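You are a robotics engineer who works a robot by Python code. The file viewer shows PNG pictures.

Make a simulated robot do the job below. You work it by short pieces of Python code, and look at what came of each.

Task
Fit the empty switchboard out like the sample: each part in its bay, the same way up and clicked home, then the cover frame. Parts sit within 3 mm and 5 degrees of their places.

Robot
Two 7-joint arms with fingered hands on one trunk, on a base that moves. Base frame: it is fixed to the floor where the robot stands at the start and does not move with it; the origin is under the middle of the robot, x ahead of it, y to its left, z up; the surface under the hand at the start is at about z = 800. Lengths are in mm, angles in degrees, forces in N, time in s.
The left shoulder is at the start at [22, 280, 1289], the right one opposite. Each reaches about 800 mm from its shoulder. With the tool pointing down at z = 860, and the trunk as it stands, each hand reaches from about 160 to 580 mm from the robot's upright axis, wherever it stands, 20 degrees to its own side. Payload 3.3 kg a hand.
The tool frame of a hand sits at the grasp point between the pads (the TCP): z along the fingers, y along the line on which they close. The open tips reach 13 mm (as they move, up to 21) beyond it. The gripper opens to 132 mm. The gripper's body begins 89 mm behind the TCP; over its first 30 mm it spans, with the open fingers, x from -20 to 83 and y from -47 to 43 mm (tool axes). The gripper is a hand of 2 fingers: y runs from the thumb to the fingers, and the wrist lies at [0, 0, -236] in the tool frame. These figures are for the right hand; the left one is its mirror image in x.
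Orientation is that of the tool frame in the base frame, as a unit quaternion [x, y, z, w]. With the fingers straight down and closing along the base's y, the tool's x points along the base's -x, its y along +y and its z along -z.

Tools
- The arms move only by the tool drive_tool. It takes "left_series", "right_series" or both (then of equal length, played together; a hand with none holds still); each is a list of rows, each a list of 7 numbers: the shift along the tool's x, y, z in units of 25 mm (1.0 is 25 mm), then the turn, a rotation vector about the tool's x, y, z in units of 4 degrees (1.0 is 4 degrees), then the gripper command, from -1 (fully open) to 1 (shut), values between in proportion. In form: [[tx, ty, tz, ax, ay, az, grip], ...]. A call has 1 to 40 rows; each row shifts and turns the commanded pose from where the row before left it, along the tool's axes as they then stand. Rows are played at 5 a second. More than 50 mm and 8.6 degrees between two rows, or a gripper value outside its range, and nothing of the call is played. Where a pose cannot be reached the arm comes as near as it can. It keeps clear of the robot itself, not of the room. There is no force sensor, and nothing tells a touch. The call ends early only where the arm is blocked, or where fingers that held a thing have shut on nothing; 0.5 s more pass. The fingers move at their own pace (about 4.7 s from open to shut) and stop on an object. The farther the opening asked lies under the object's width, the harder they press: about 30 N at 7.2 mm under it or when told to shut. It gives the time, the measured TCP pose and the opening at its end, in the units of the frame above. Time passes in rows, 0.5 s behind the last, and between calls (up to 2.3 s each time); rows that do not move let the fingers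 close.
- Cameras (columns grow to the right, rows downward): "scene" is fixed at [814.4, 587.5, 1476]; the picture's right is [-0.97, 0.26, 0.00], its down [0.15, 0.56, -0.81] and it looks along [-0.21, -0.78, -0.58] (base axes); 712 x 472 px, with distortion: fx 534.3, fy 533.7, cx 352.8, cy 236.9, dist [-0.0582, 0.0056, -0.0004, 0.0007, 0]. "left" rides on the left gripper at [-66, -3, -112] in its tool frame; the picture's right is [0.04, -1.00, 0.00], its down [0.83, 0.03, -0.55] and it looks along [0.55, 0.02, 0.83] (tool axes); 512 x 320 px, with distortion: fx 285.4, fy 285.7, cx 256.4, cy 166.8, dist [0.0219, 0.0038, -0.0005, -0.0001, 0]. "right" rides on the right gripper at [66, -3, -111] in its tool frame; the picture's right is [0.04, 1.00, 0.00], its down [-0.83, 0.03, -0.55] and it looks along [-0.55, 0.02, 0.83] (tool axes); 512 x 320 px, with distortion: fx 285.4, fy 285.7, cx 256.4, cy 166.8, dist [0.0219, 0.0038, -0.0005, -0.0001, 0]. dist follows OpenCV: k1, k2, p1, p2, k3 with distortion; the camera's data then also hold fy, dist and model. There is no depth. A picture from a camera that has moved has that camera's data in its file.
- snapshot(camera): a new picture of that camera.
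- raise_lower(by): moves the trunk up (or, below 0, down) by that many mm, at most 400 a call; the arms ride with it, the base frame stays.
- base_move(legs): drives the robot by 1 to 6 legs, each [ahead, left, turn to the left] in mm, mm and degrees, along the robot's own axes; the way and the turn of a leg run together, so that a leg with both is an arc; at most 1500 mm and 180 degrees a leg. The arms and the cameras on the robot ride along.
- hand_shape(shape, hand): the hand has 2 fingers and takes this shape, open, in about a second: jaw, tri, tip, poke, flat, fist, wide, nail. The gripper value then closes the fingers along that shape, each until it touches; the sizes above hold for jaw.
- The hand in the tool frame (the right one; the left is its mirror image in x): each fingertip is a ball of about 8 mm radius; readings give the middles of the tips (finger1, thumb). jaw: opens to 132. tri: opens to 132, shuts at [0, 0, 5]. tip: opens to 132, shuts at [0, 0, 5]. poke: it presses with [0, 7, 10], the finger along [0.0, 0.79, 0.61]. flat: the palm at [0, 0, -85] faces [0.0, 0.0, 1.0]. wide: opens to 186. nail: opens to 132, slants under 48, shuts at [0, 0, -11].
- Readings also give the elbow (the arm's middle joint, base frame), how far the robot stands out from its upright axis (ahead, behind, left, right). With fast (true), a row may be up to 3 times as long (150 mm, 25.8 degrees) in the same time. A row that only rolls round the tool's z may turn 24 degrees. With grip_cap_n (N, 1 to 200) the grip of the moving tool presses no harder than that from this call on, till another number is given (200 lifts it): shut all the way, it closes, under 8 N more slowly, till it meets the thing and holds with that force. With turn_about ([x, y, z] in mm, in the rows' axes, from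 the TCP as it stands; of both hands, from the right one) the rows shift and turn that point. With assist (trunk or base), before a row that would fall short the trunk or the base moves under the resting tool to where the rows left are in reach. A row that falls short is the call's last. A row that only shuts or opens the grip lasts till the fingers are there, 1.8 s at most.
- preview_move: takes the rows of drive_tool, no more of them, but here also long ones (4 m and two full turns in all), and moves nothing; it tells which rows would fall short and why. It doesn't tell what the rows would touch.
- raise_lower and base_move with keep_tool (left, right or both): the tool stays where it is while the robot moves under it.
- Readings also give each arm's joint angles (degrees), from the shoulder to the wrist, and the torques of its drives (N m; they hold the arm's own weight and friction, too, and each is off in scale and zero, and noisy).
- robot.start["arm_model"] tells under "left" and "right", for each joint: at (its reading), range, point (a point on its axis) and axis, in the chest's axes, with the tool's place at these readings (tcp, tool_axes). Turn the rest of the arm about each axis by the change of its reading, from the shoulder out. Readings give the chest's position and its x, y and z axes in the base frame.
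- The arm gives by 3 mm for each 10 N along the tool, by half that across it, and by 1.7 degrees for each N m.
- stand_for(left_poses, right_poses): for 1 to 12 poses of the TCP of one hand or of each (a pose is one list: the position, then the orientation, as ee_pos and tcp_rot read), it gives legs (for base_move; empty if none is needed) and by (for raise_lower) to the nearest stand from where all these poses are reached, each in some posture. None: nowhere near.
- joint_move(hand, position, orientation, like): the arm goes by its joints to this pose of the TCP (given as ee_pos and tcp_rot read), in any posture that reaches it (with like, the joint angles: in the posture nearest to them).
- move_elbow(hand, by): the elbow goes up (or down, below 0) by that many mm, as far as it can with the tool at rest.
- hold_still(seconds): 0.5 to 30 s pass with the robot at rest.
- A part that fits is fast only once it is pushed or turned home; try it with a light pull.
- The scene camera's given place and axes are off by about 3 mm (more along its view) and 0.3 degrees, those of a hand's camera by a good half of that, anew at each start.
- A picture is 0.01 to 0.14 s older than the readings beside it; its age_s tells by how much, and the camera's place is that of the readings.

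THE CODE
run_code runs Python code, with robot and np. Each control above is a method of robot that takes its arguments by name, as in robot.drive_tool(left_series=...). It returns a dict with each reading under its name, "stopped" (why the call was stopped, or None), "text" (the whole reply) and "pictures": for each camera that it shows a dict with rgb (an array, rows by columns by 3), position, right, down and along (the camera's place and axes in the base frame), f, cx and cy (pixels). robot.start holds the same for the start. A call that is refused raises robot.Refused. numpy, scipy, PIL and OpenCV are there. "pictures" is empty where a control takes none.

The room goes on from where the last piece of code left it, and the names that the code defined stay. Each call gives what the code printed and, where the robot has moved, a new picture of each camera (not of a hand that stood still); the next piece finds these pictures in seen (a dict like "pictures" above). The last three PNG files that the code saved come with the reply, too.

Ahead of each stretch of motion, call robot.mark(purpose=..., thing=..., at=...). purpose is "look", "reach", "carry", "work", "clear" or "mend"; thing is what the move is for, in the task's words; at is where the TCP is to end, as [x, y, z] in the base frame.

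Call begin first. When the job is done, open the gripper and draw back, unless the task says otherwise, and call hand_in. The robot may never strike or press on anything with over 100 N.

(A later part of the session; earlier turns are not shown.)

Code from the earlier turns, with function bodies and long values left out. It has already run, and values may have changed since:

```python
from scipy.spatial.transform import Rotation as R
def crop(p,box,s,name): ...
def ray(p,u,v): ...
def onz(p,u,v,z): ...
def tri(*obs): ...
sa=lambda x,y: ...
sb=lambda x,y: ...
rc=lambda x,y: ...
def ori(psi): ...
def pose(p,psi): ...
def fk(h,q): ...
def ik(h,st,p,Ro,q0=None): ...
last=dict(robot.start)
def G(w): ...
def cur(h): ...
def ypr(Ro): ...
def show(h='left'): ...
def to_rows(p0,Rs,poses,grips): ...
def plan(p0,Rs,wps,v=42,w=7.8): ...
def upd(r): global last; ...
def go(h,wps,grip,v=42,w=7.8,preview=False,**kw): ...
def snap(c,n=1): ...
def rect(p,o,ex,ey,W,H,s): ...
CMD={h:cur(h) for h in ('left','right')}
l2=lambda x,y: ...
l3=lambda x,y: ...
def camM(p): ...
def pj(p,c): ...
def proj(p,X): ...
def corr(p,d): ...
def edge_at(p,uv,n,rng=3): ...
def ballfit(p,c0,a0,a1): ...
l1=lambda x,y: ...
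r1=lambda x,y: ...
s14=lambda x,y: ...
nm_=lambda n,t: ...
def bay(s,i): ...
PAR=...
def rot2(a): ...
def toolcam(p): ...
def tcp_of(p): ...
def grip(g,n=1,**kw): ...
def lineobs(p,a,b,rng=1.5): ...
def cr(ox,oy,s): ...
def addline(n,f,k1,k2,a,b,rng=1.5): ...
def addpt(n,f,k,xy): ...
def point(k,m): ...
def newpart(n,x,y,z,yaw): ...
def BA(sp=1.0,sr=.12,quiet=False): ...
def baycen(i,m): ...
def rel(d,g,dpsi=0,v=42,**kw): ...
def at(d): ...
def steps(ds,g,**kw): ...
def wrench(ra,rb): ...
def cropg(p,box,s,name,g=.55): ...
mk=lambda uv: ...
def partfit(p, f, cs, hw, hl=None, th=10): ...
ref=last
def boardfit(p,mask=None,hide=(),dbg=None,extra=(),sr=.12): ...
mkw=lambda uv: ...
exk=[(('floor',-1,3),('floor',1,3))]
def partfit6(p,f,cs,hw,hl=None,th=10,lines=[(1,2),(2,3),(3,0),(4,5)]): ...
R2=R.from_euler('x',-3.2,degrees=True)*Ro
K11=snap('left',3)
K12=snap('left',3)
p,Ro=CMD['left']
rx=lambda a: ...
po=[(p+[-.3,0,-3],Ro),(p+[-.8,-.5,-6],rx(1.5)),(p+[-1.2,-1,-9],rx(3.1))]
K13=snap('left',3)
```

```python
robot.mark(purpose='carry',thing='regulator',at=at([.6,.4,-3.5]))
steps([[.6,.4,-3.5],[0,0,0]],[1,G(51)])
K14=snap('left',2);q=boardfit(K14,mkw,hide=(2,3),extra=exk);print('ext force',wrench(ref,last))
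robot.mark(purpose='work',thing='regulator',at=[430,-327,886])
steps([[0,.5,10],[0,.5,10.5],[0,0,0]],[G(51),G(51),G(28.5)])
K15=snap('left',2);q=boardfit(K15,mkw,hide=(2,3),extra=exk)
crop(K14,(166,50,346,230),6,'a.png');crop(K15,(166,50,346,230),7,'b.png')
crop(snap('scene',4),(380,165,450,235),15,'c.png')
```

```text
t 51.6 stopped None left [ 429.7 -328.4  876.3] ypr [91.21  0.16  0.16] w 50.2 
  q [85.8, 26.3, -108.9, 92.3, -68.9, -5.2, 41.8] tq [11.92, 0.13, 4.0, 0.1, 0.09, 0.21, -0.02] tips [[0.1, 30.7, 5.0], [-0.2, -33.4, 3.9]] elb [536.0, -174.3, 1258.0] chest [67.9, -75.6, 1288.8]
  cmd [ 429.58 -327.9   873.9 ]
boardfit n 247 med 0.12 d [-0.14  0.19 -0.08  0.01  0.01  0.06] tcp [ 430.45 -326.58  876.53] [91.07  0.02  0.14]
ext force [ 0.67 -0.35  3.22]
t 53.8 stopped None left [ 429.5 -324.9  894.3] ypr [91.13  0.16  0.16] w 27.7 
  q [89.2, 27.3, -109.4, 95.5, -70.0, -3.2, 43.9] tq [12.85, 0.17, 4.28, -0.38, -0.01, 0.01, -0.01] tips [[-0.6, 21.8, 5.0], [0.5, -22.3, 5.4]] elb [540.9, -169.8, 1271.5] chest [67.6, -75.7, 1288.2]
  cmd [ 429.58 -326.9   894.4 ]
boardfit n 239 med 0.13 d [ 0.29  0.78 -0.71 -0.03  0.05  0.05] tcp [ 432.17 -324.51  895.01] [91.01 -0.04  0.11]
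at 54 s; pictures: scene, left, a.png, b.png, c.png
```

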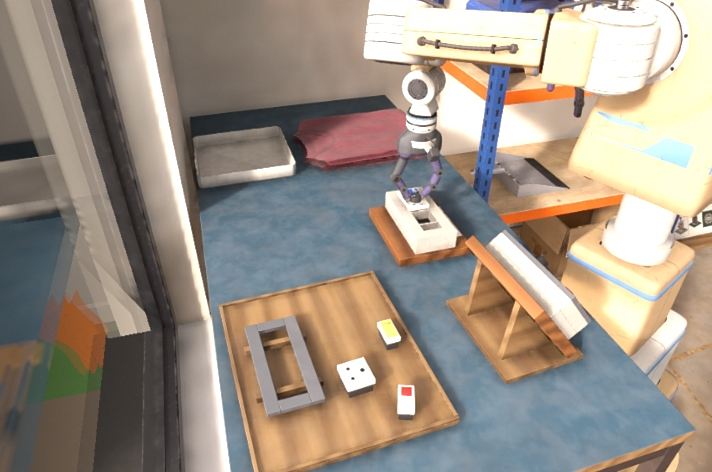

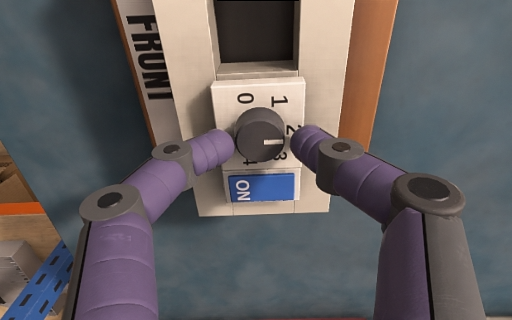

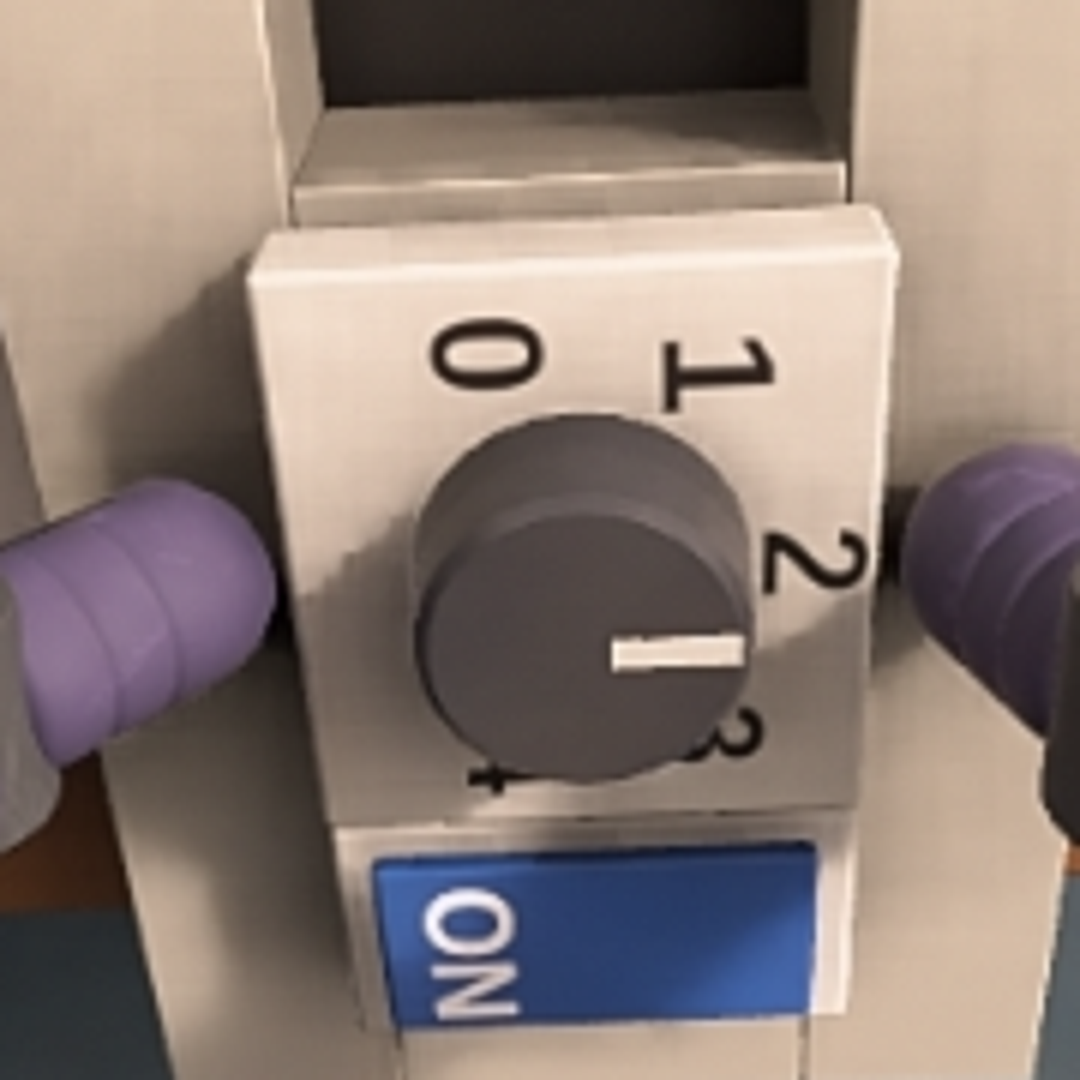

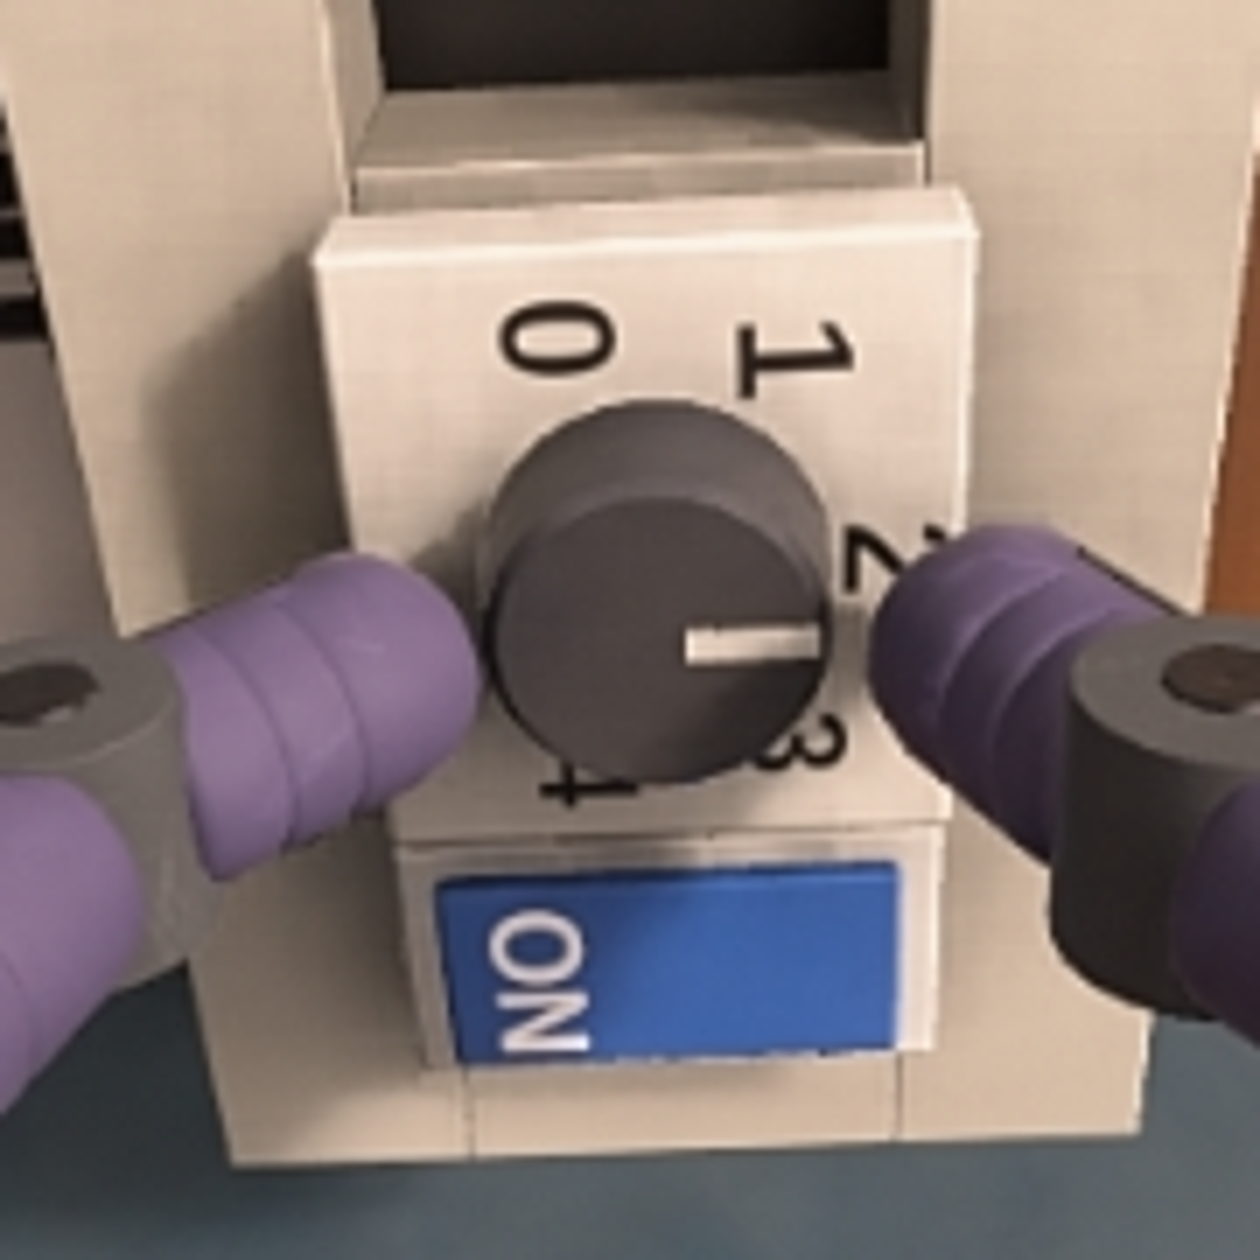

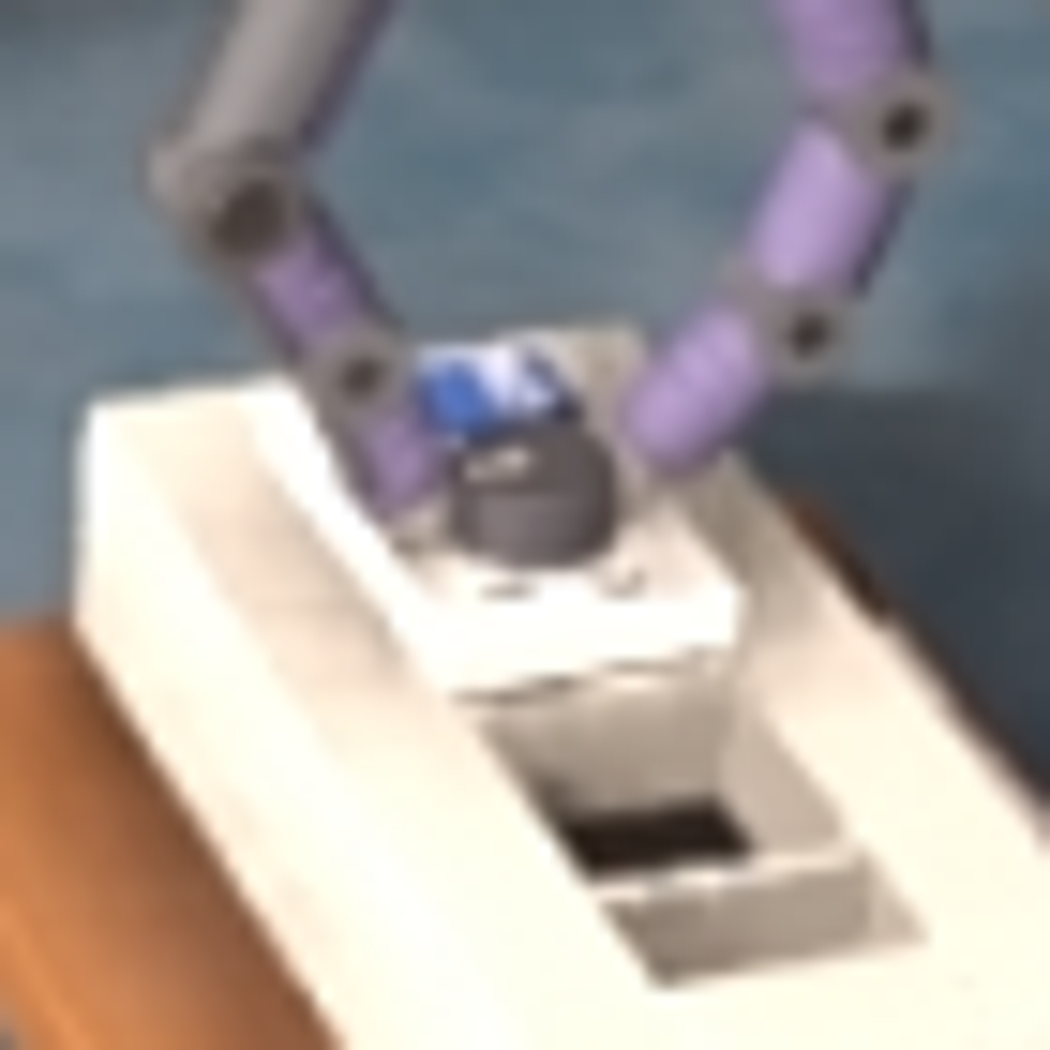

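```python
steps([[-.6,0,-6],[0,0,-5],[0,.4,-5.5],[0,.4,-5.5]],G(28.5))
K16=snap('left',2);q=boardfit(K16,mkw,hide=(2,3),extra=exk);print('ext force',wrench(ref,last))
crop(K16,(166,50,346,230),7,'b.png')
crop(snap('scene',4),(380,165,450,235),15,'c.png')
```

```text
t 55.1 stopped None left [ 429.2 -326.8  884.1] ypr [91.05  0.24  0.25] w 33.1 
  q [87.5, 26.6, -109.8, 93.3, -68.7, -3.9, 42.4] tq [4.05, -0.19, -0.5, -1.77, 0.59, -0.94, 0.03] tips [[-0.3, 21.6, 3.2], [0.2, -21.1, 4.4]] elb [538.2, -175.3, 1261.6] chest [65.5, -73.5, 1287.4]
  cmd [ 428.98 -326.1   872.4 ]
boardfit n 242 med 0.13 d [-0.03 -0.61 -0.45  0.    0.06  0.05] tcp [ 429.78 -325.28  884.56] [90.9   0.16  0.25]
ext force [-1.77  4.46 29.72]
at 55 s; pictures: scene, left, b.png, c.png
```

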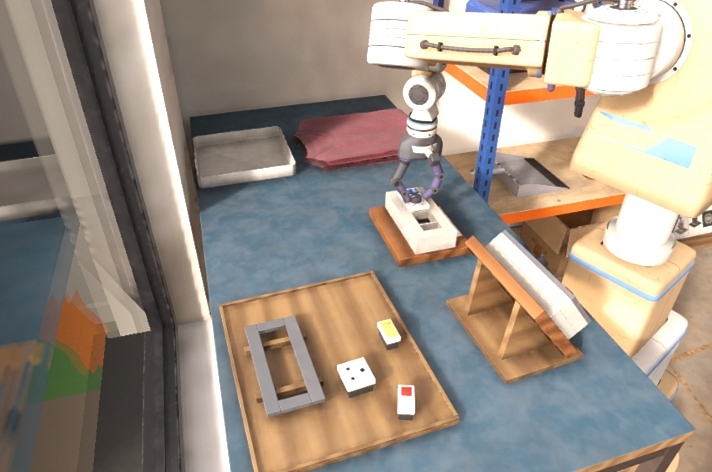

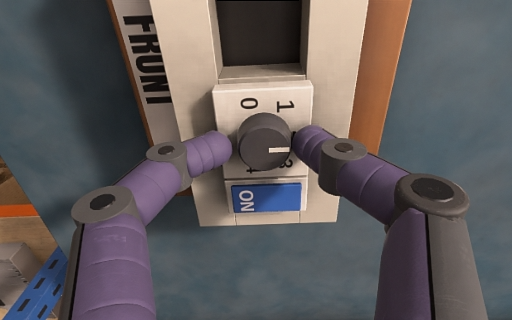

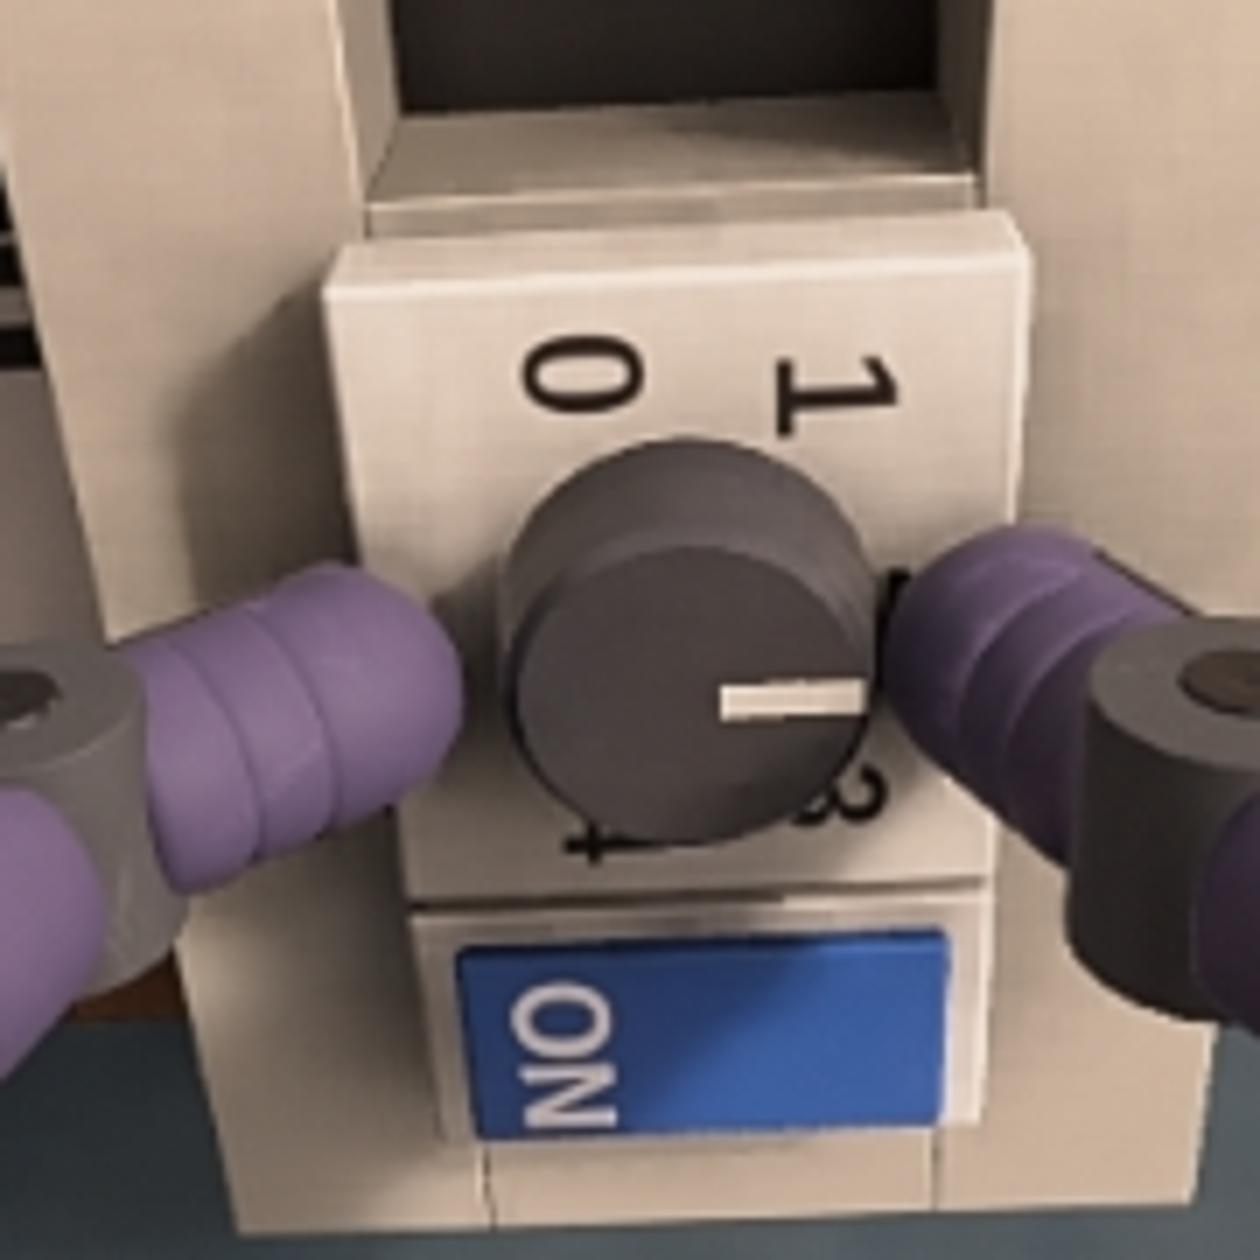

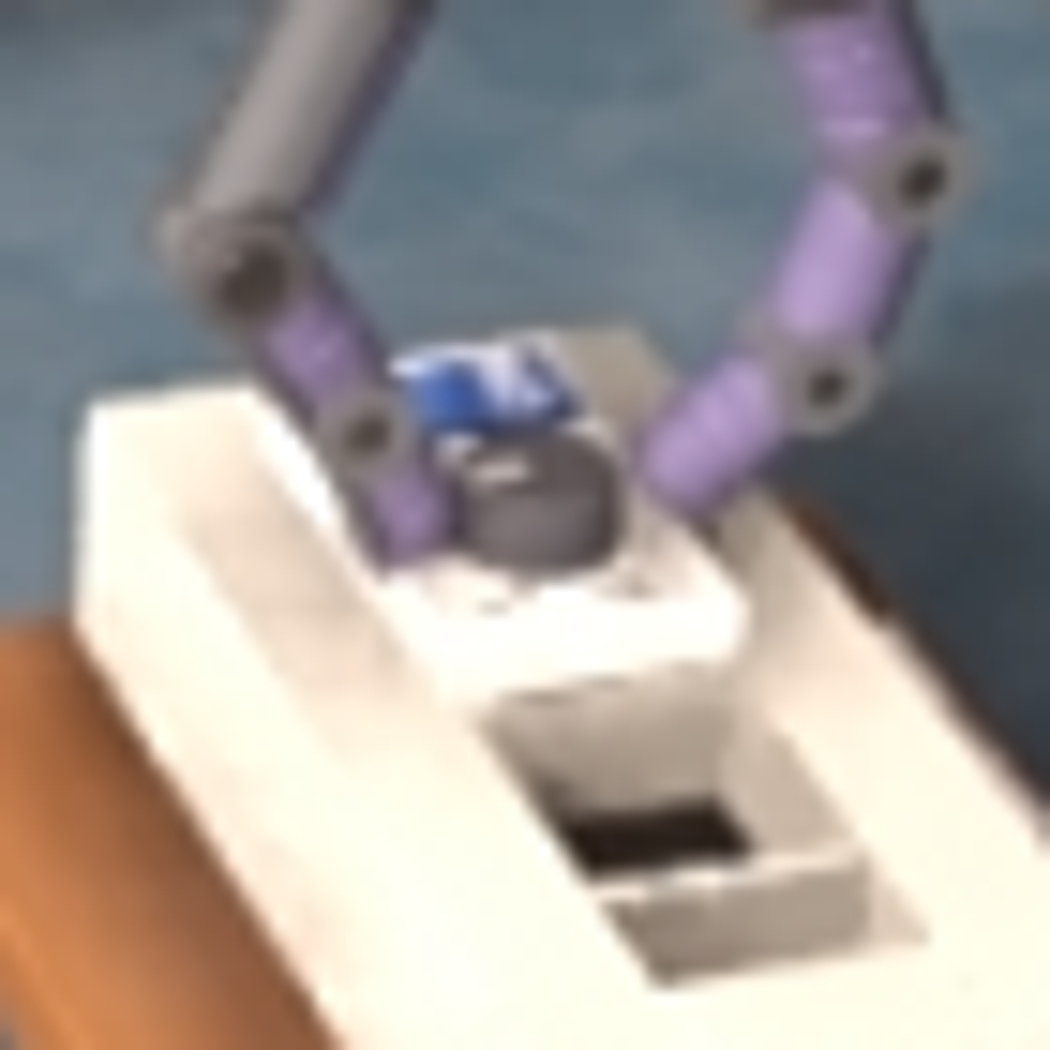

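```python
robot.mark(purpose='work',thing='regulator',at=[430,-327,877])
steps([[0,-.4,7],[.3,-.4,7],[0,0,0],[.4,-.4,-6],[0,0,-6.2],[0,0,0]],[G(28.5),G(28.5),G(52),G(52),G(52),1],grip_cap_n=14)
La=snap('left',2);q=boardfit(La,mkw,hide=(2,3),extra=exk);print('ext force',wrench(ref,last))
steps([[0,0,3],[0,0,3]],1)
Lb=snap('left',2);q=boardfit(Lb,mkw,hide=(2,3),extra=exk);print('ext force',wrench(ref,last))
im=np.hstack([p['rgb'][60:230,200:330] for p in (La,Lb)])
crop({'rgb':im},(0,0,260,170),6,'a.png')
```

```text
t 59.1 stopped None left [ 430.1 -325.5  876.1] ypr [91.13  0.16  0.16] w 41.4 
  q [86.5, 26.6, -109.9, 93.0, -68.3, -4.8, 42.2] tq [11.97, 0.86, 3.5, -0.23, -0.19, -0.15, -0.01] tips [[0.5, 27.4, 5.6], [-0.3, -27.8, 4.2]] elb [537.7, -171.3, 1257.7] chest [65.9, -75.3, 1285.9]
  cmd [ 429.68 -327.3   874.2 ]
boardfit n 252 med 0.13 d [0.89 1.71 0.51 0.01 0.05 0.03] tcp [ 431.08 -324.86  876.37] [91.02  0.    0.25]
ext force [-1.   -0.12  4.09]
t 60.0 stopped None left [ 429.3 -326.   877.5] ypr [91.13 -0.08  0.08] w 40.2 
  q [86.7, 26.6, -109.7, 93.4, -68.7, -4.8, 42.7] tq [16.77, 0.34, 6.25, 0.01, -0.04, -0.1, 0.0] tips [[0.5, 27.4, 5.6], [0.6, -29.7, 4.0]] elb [539.8, -173.5, 1261.8] chest [66.5, -76.2, 1286.0]
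  cmd [ 429.68 -327.3   880.2 ]
boardfit n 251 med 0.13 d [-1.37  0.45 -0.3   0.09 -0.06  0.2 ] tcp [ 430.84 -324.87  877.68] [90.9  -0.23  0.08]
ext force [-0.52  0.03 -8.72]
at 60 s; pictures: scene, left, a.png
```

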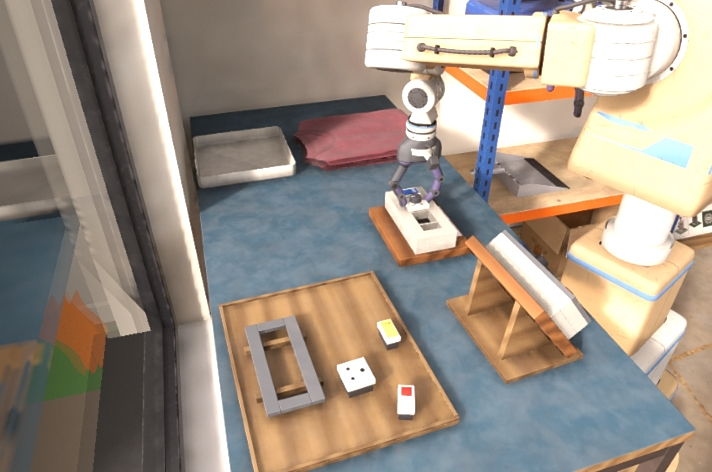

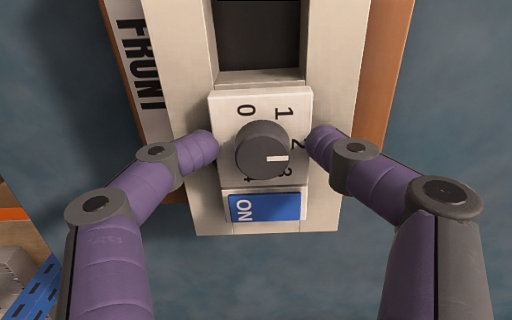

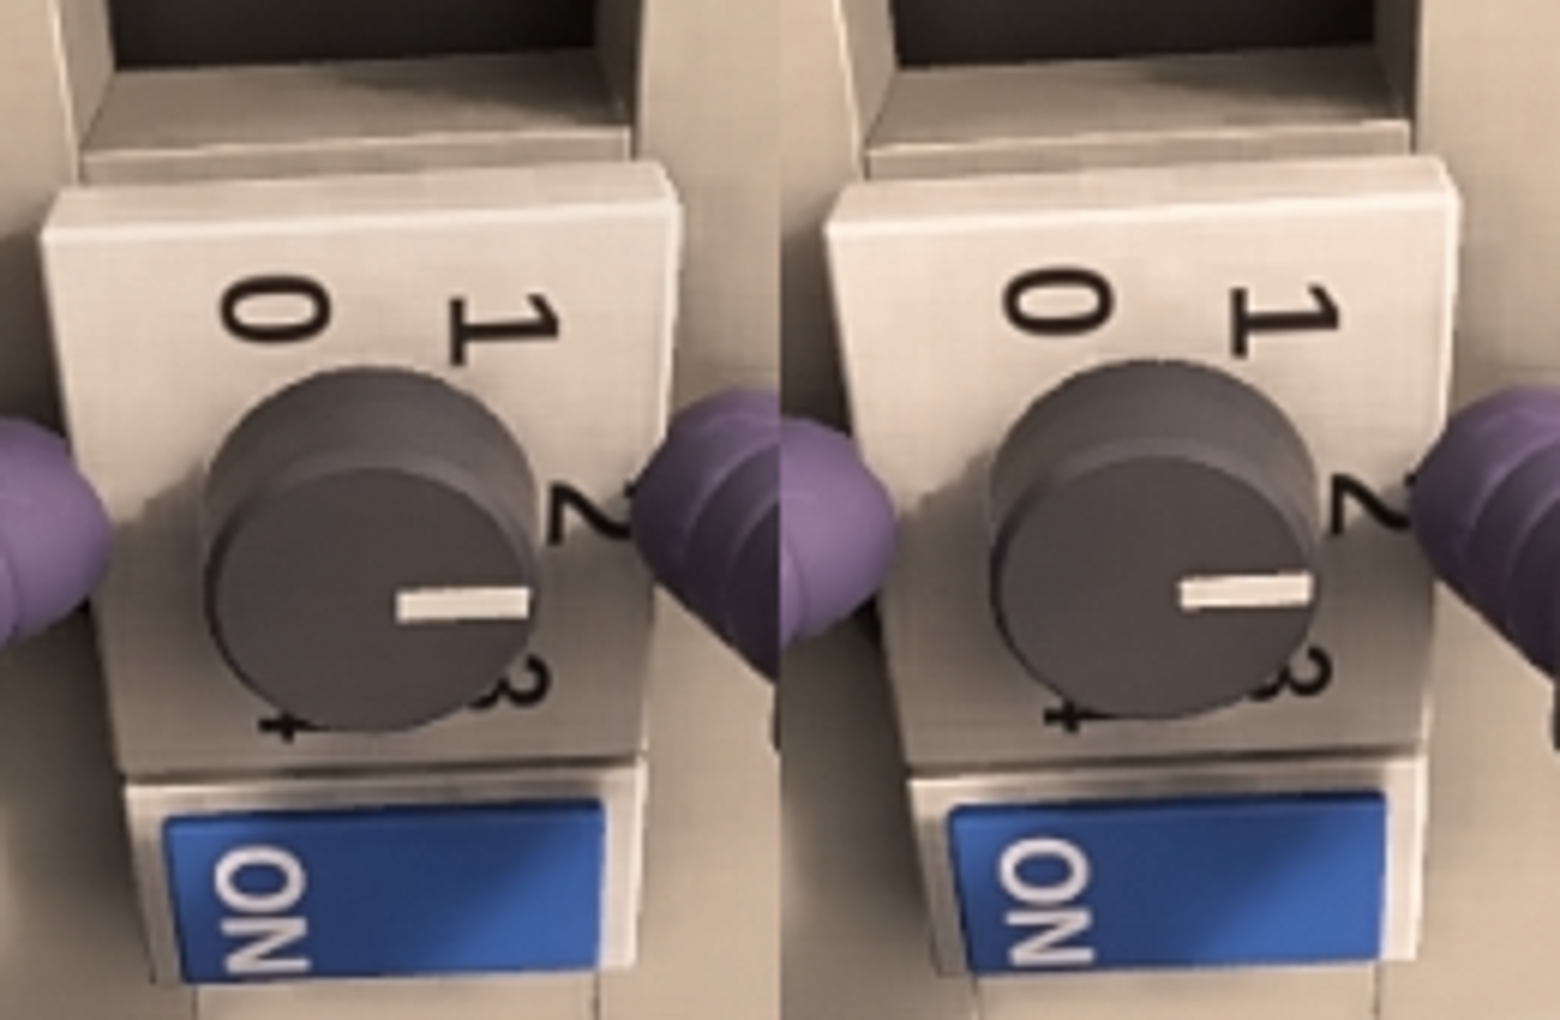

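```python
robot.mark(purpose='clear',thing='regulator',at=at([0,0,-3]))
steps([[0,0,-3],[0,0,0]],[1,G(52)])
robot.mark(purpose='reach',thing='socket',at=[668.4,64.4,868])
wp=[([438,-318,918],91),([590,-185,928],93),([662,40,905],97),([668.4,64.4,868],97.5)]
go('left',wp,G(60),preview=True)
go('left',wp,G(60))
Q1=snap('left',3)
crop(Q1,(166,50,346,190),8,'a.png')
```

```text
t 61.9 stopped None left [ 429.8 -325.8  877.3] ypr [91.13  0.16  0.  ] w 51.4 
  q [86.7, 26.7, -109.7, 93.3, -68.6, -4.8, 42.4] tq [12.7, 0.46, 4.13, 0.0, 0.03, -0.04, -0.01] tips [[-0.5, 34.4, 4.6], [-0.9, -35.3, 4.5]] elb [536.0, -170.5, 1258.0] chest [65.7, -76.3, 1286.8]
  cmd [ 429.68 -327.3   877.2 ]
15 every row is in reach
left fingertips at the last pose, as now bent (base frame): [[635.0, 61.0, 863.0], [704.0, 70.0, 863.0]]
t 65.9 stopped None left [668.7  66.8 868.2] ypr [97.29  0.01 -0.16] w 59.5 
  q [90.8, 107.2, -119.4, 100.1, -61.1, -5.2, -26.1] tq [-0.14, 0.48, 4.23, 0.01, -0.08, -0.07, 0.07] tips [[0.7, 38.6, 4.8], [0.1, -37.4, 5.7]] elb [559.9, 205.1, 1275.3] chest [68.6, -72.9, 1288.3]
at 66 s; pictures: scene, left, a.png
```

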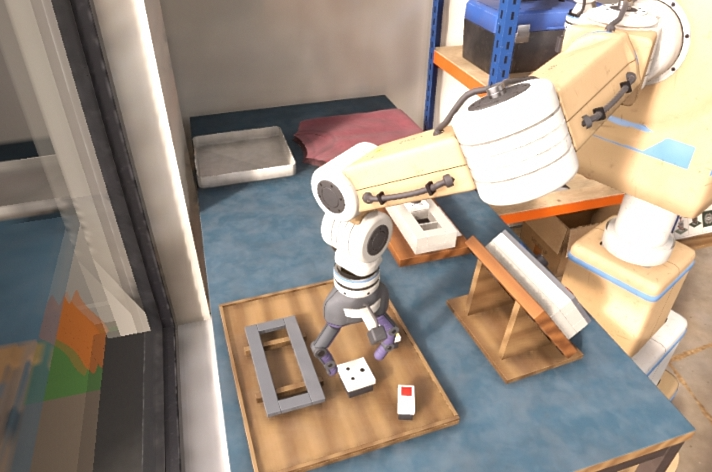

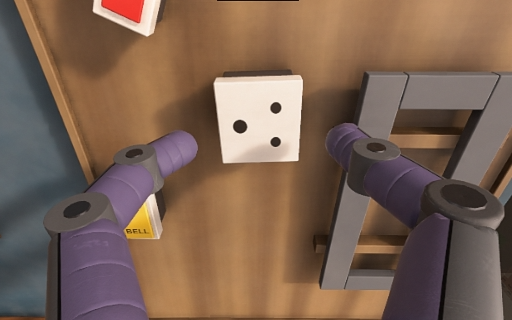

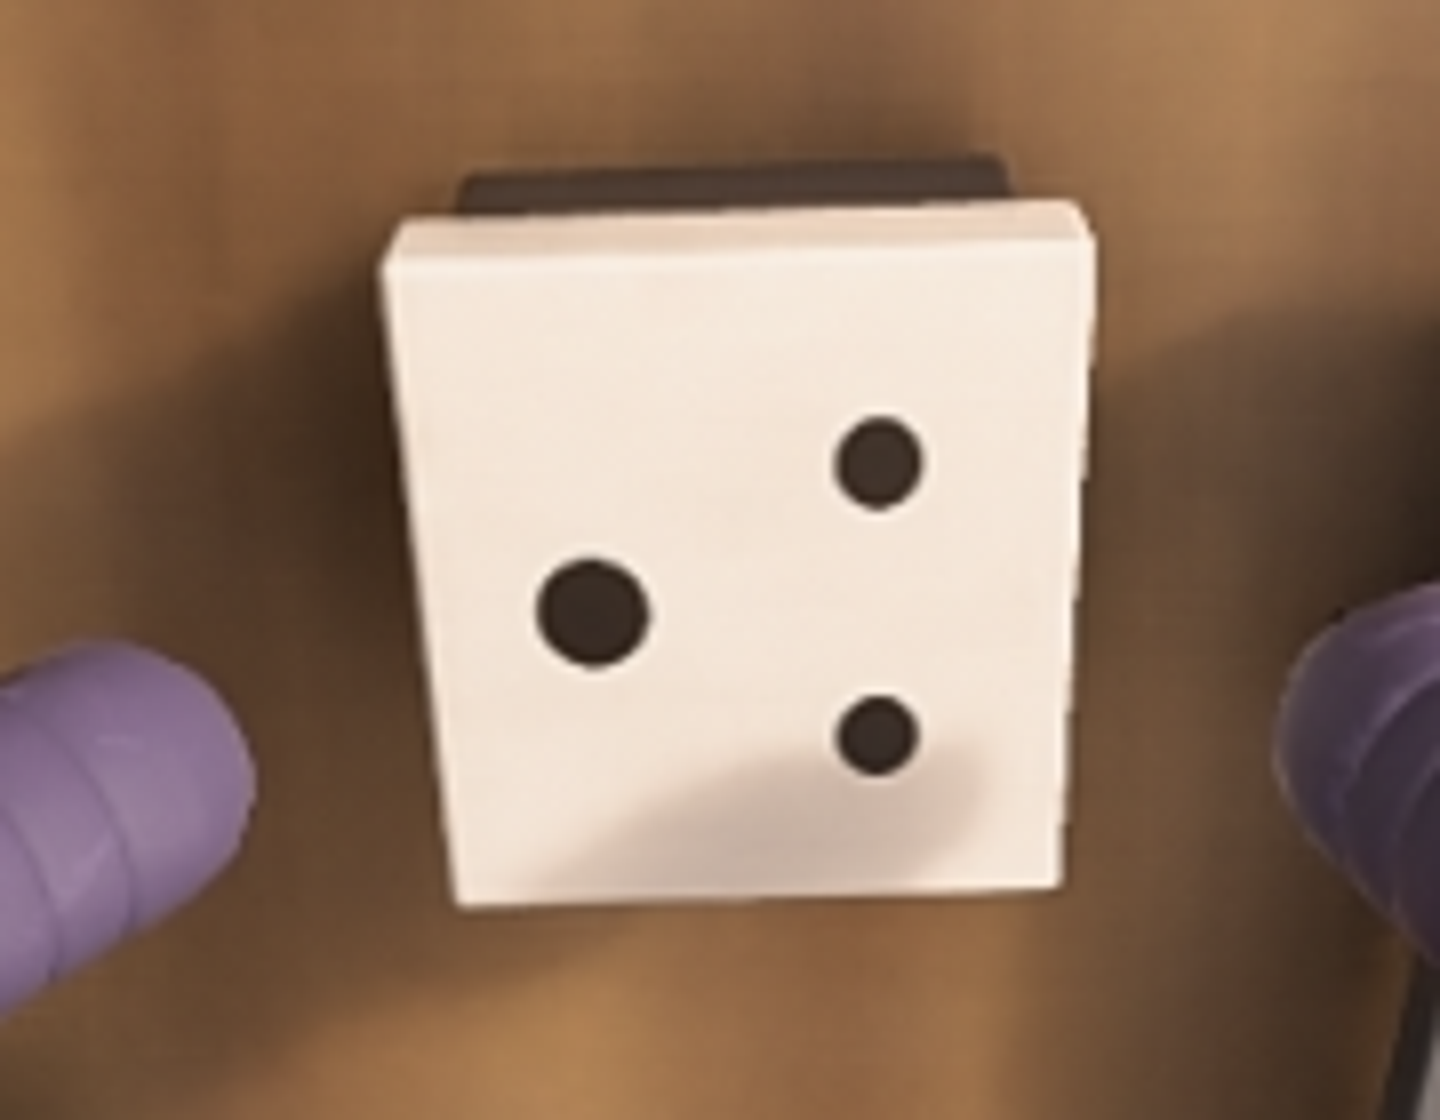

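```python
x=partfit(Q1,cr(166,50,8),[(378,268),(1097,240),(1061,886),(456,909),(402,222),(1075,197)],23.94)
d=x[:3]+[1.3,0,.5]
robot.mark(purpose='reach',thing='socket',at=at(d))
rel(d,G(54),x[3],v=20)
Q2=snap('left',3)
crop(Q2,(166,70,346,210),8,'a.png')
```

```text
part top rel. TCP [ -0.55  -2.82 -32.35] dpsi -0.49 res [-0.21 -0.07  0.15  0.19 -0.06 -0.22  0.1   0.17]
t 66.8 stopped None left [669.2  63.5 835.5] ypr [96.81 -0.09  0.08] w 50.4 
  q [89.3, 101.8, -128.4, 96.4, -50.7, -3.8, -25.2] tq [0.73, 0.65, 3.8, -0.11, 0.09, -0.08, -0.02] tips [[0.2, 33.1, 4.9], [0.3, -34.4, 6.0]] elb [570.1, 185.4, 1271.1] chest [68.7, -73.2, 1288.3]
at 67 s; pictures: scene, left, a.png
```

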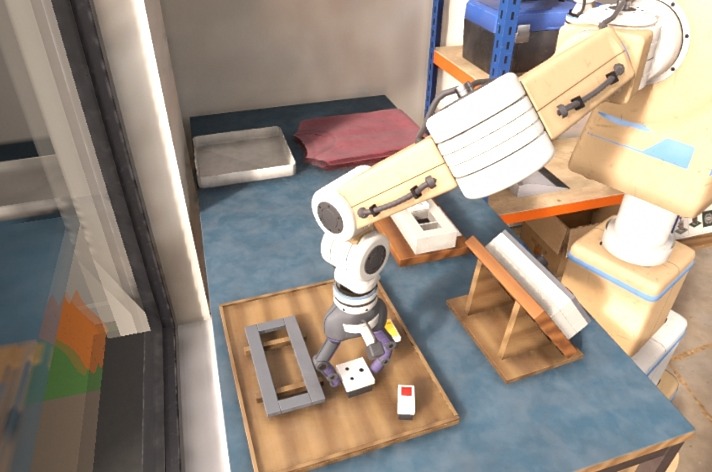

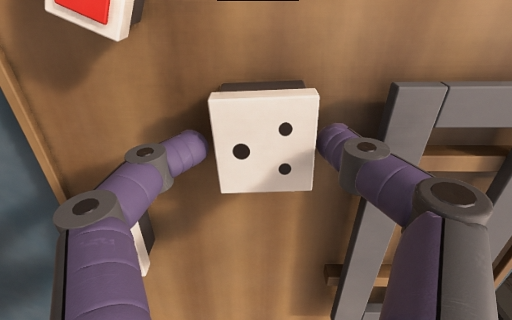

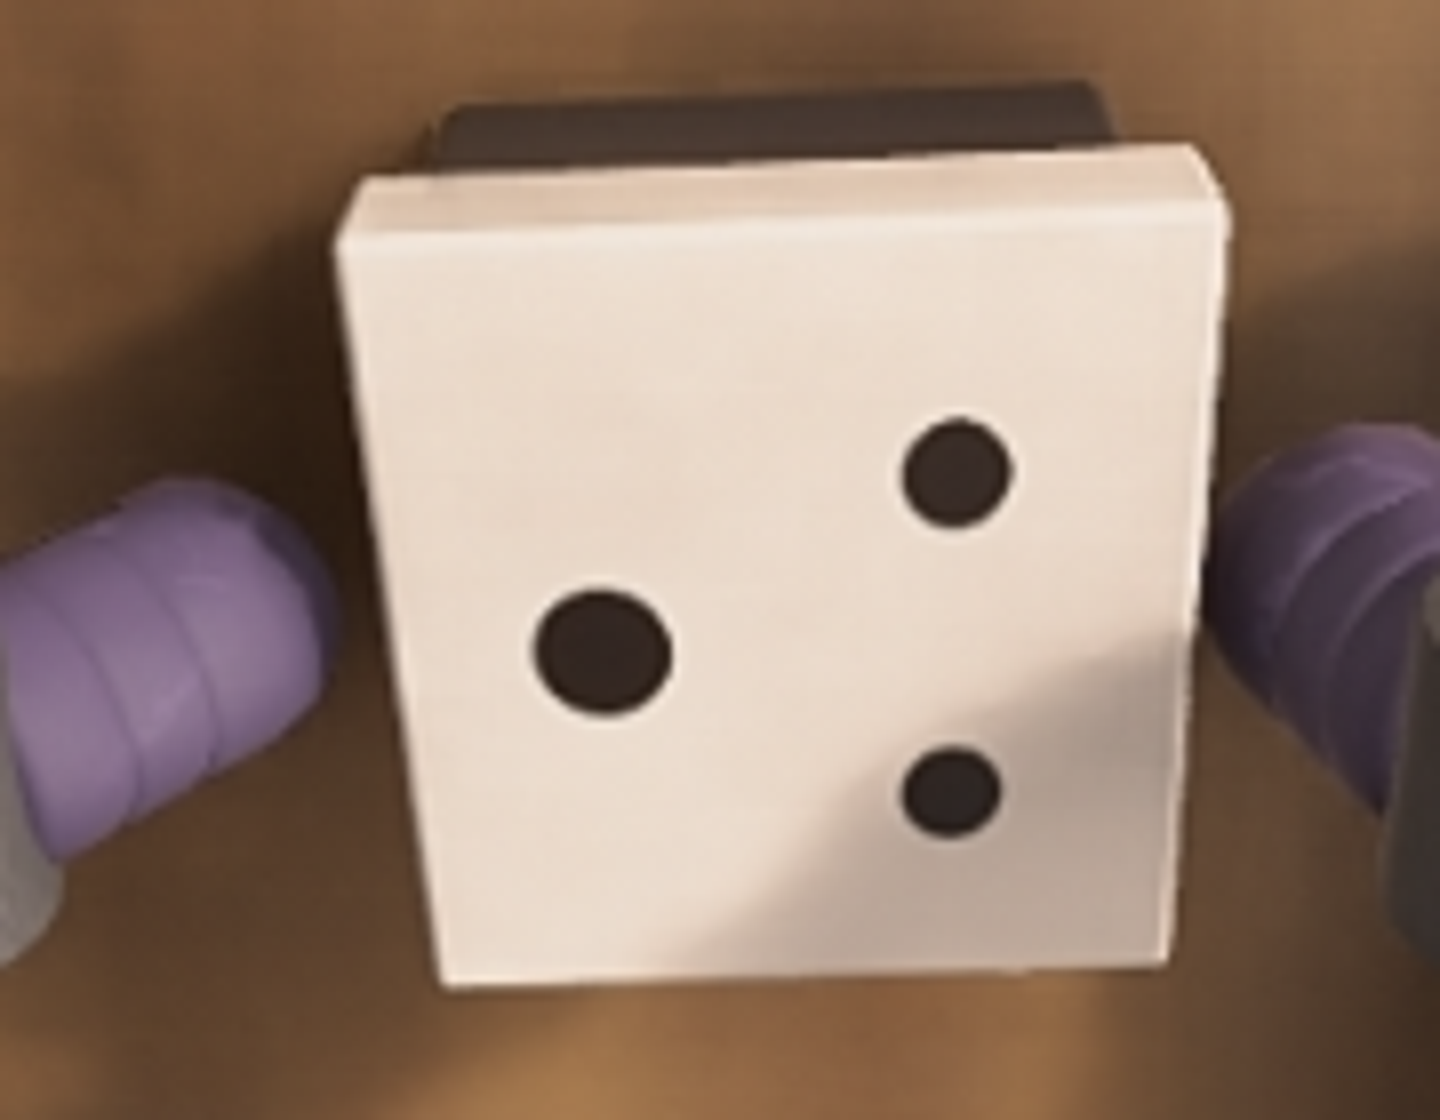

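```python
x=partfit(Q2,cr(166,70,8),[(333,242),(1231,208),(1168,964),(441,990),(365,180),(1194,143)],23.94)
assert -.8<x[2]<1.5
robot.mark(purpose='reach',thing='socket',at=at([x[0],0,0]))
steps([[x[0],0,0],[0,0,0]],[G(50),1],grip_cap_n=16)
assert 39<last['left_grip_width']<44
print(baycen(1,PAR))
wp=[([669,58,882],92),([615,-150,930],5),([470,-268,930],-75),([428.5,-275,920],-88.6),([428.5,-275,904],-88.6)]
go('left',wp,1,v=36,preview=True)
Q3=snap('left',2);crop(Q3,(166,70,346,210),8,'a.png')
```

```text
part top rel. TCP [1.37 0.76 0.22] dpsi 0.12 res [-0.24 -0.06  0.15  0.24 -0.02 -0.27  0.13  0.15]
t 68.2 stopped None left [670.8  62.3 836.8] ypr [96.81  0.    0.  ] w 40.1 
  q [89.4, 101.6, -128.3, 96.2, -50.7, -3.8, -25.1] tq [0.88, 0.01, 3.71, -0.4, -0.03, -0.01, 0.01] tips [[-0.4, 27.4, 4.9], [0.7, -27.5, 3.5]] elb [571.3, 184.8, 1271.8] chest [68.7, -73.0, 1288.3]
  cmd [670.52  61.58 836.15]
[ 429.86 -275.73  862.58]
25 every row is in reach
left fingertips at the last pose, as now bent (base frame): [[457.0, -273.0, 899.0], [401.0, -274.0, 900.0]]
at 68 s; pictures: scene, left, a.png
```

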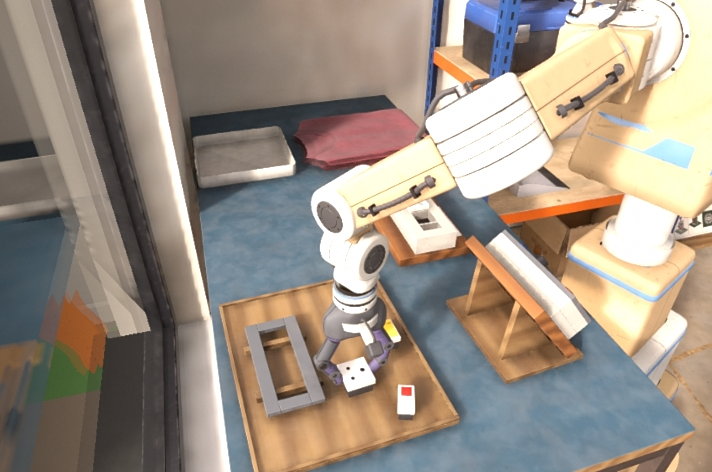

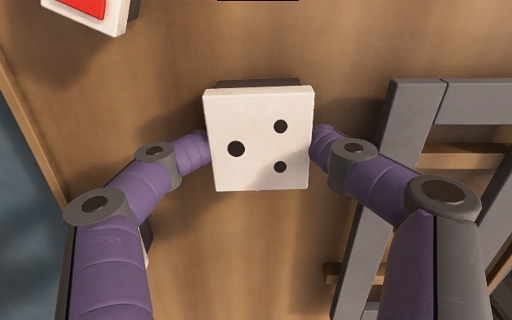

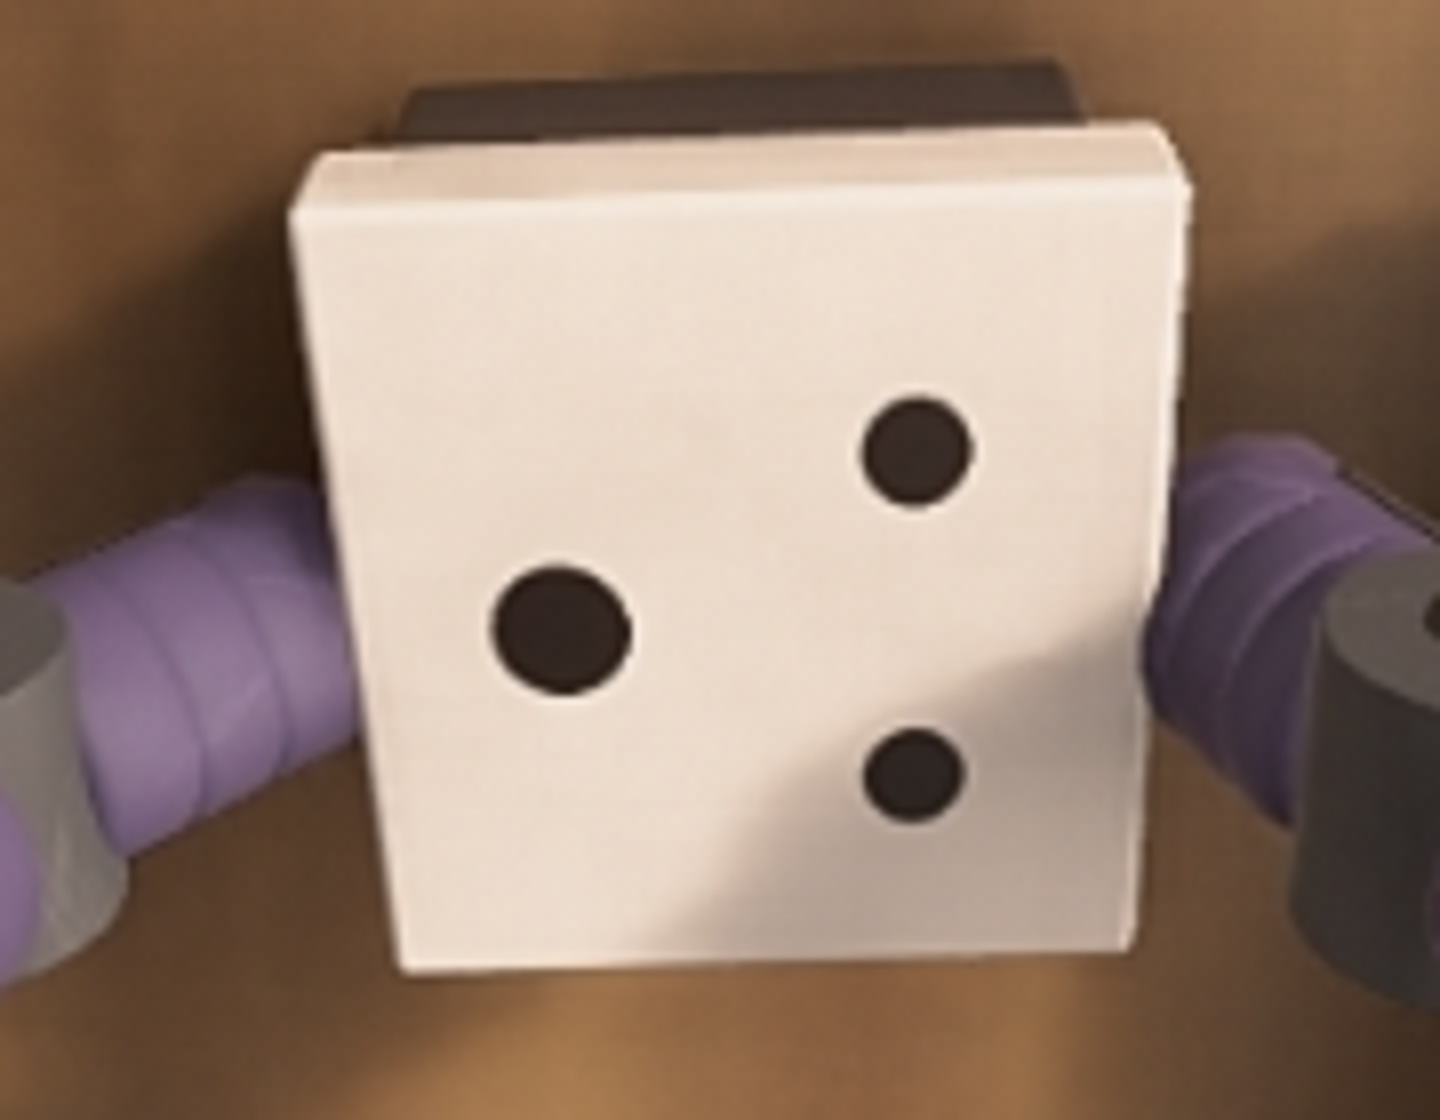

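```python
wp=[([669,58,882],92),([615,-150,930],5),([465,-262,928],-76),([427.8,-273.5,914],-88.5),([427.8,-273.5,902],-88.5)]
robot.mark(purpose='carry',thing='socket',at=[427.8,-273.5,902])
go('left',wp,1,v=36)
ref=last
Q4=snap('left',3)
crop(Q4,(166,40,346,220),7,'a.png')
crop(snap('scene',4),(385,170,460,245),14,'b.png')
```

```text
t 73.8 stopped None left [ 426.3 -272.3  901.4] ypr [-88.54   0.08  -0.08] w 40.1 
  q [91.6, 33.7, -112.6, 111.4, -69.0, -7.0, -127.4] tq [12.46, 0.26, 4.56, 0.44, 0.01, -0.03, 0.06] tips [[-0.4, 27.4, 4.9], [0.4, -27.3, 4.3]] elb [561.2, -142.3, 1286.6] chest [66.7, -76.2, 1289.8]
at 74 s; pictures: scene, left, a.png, b.png
```

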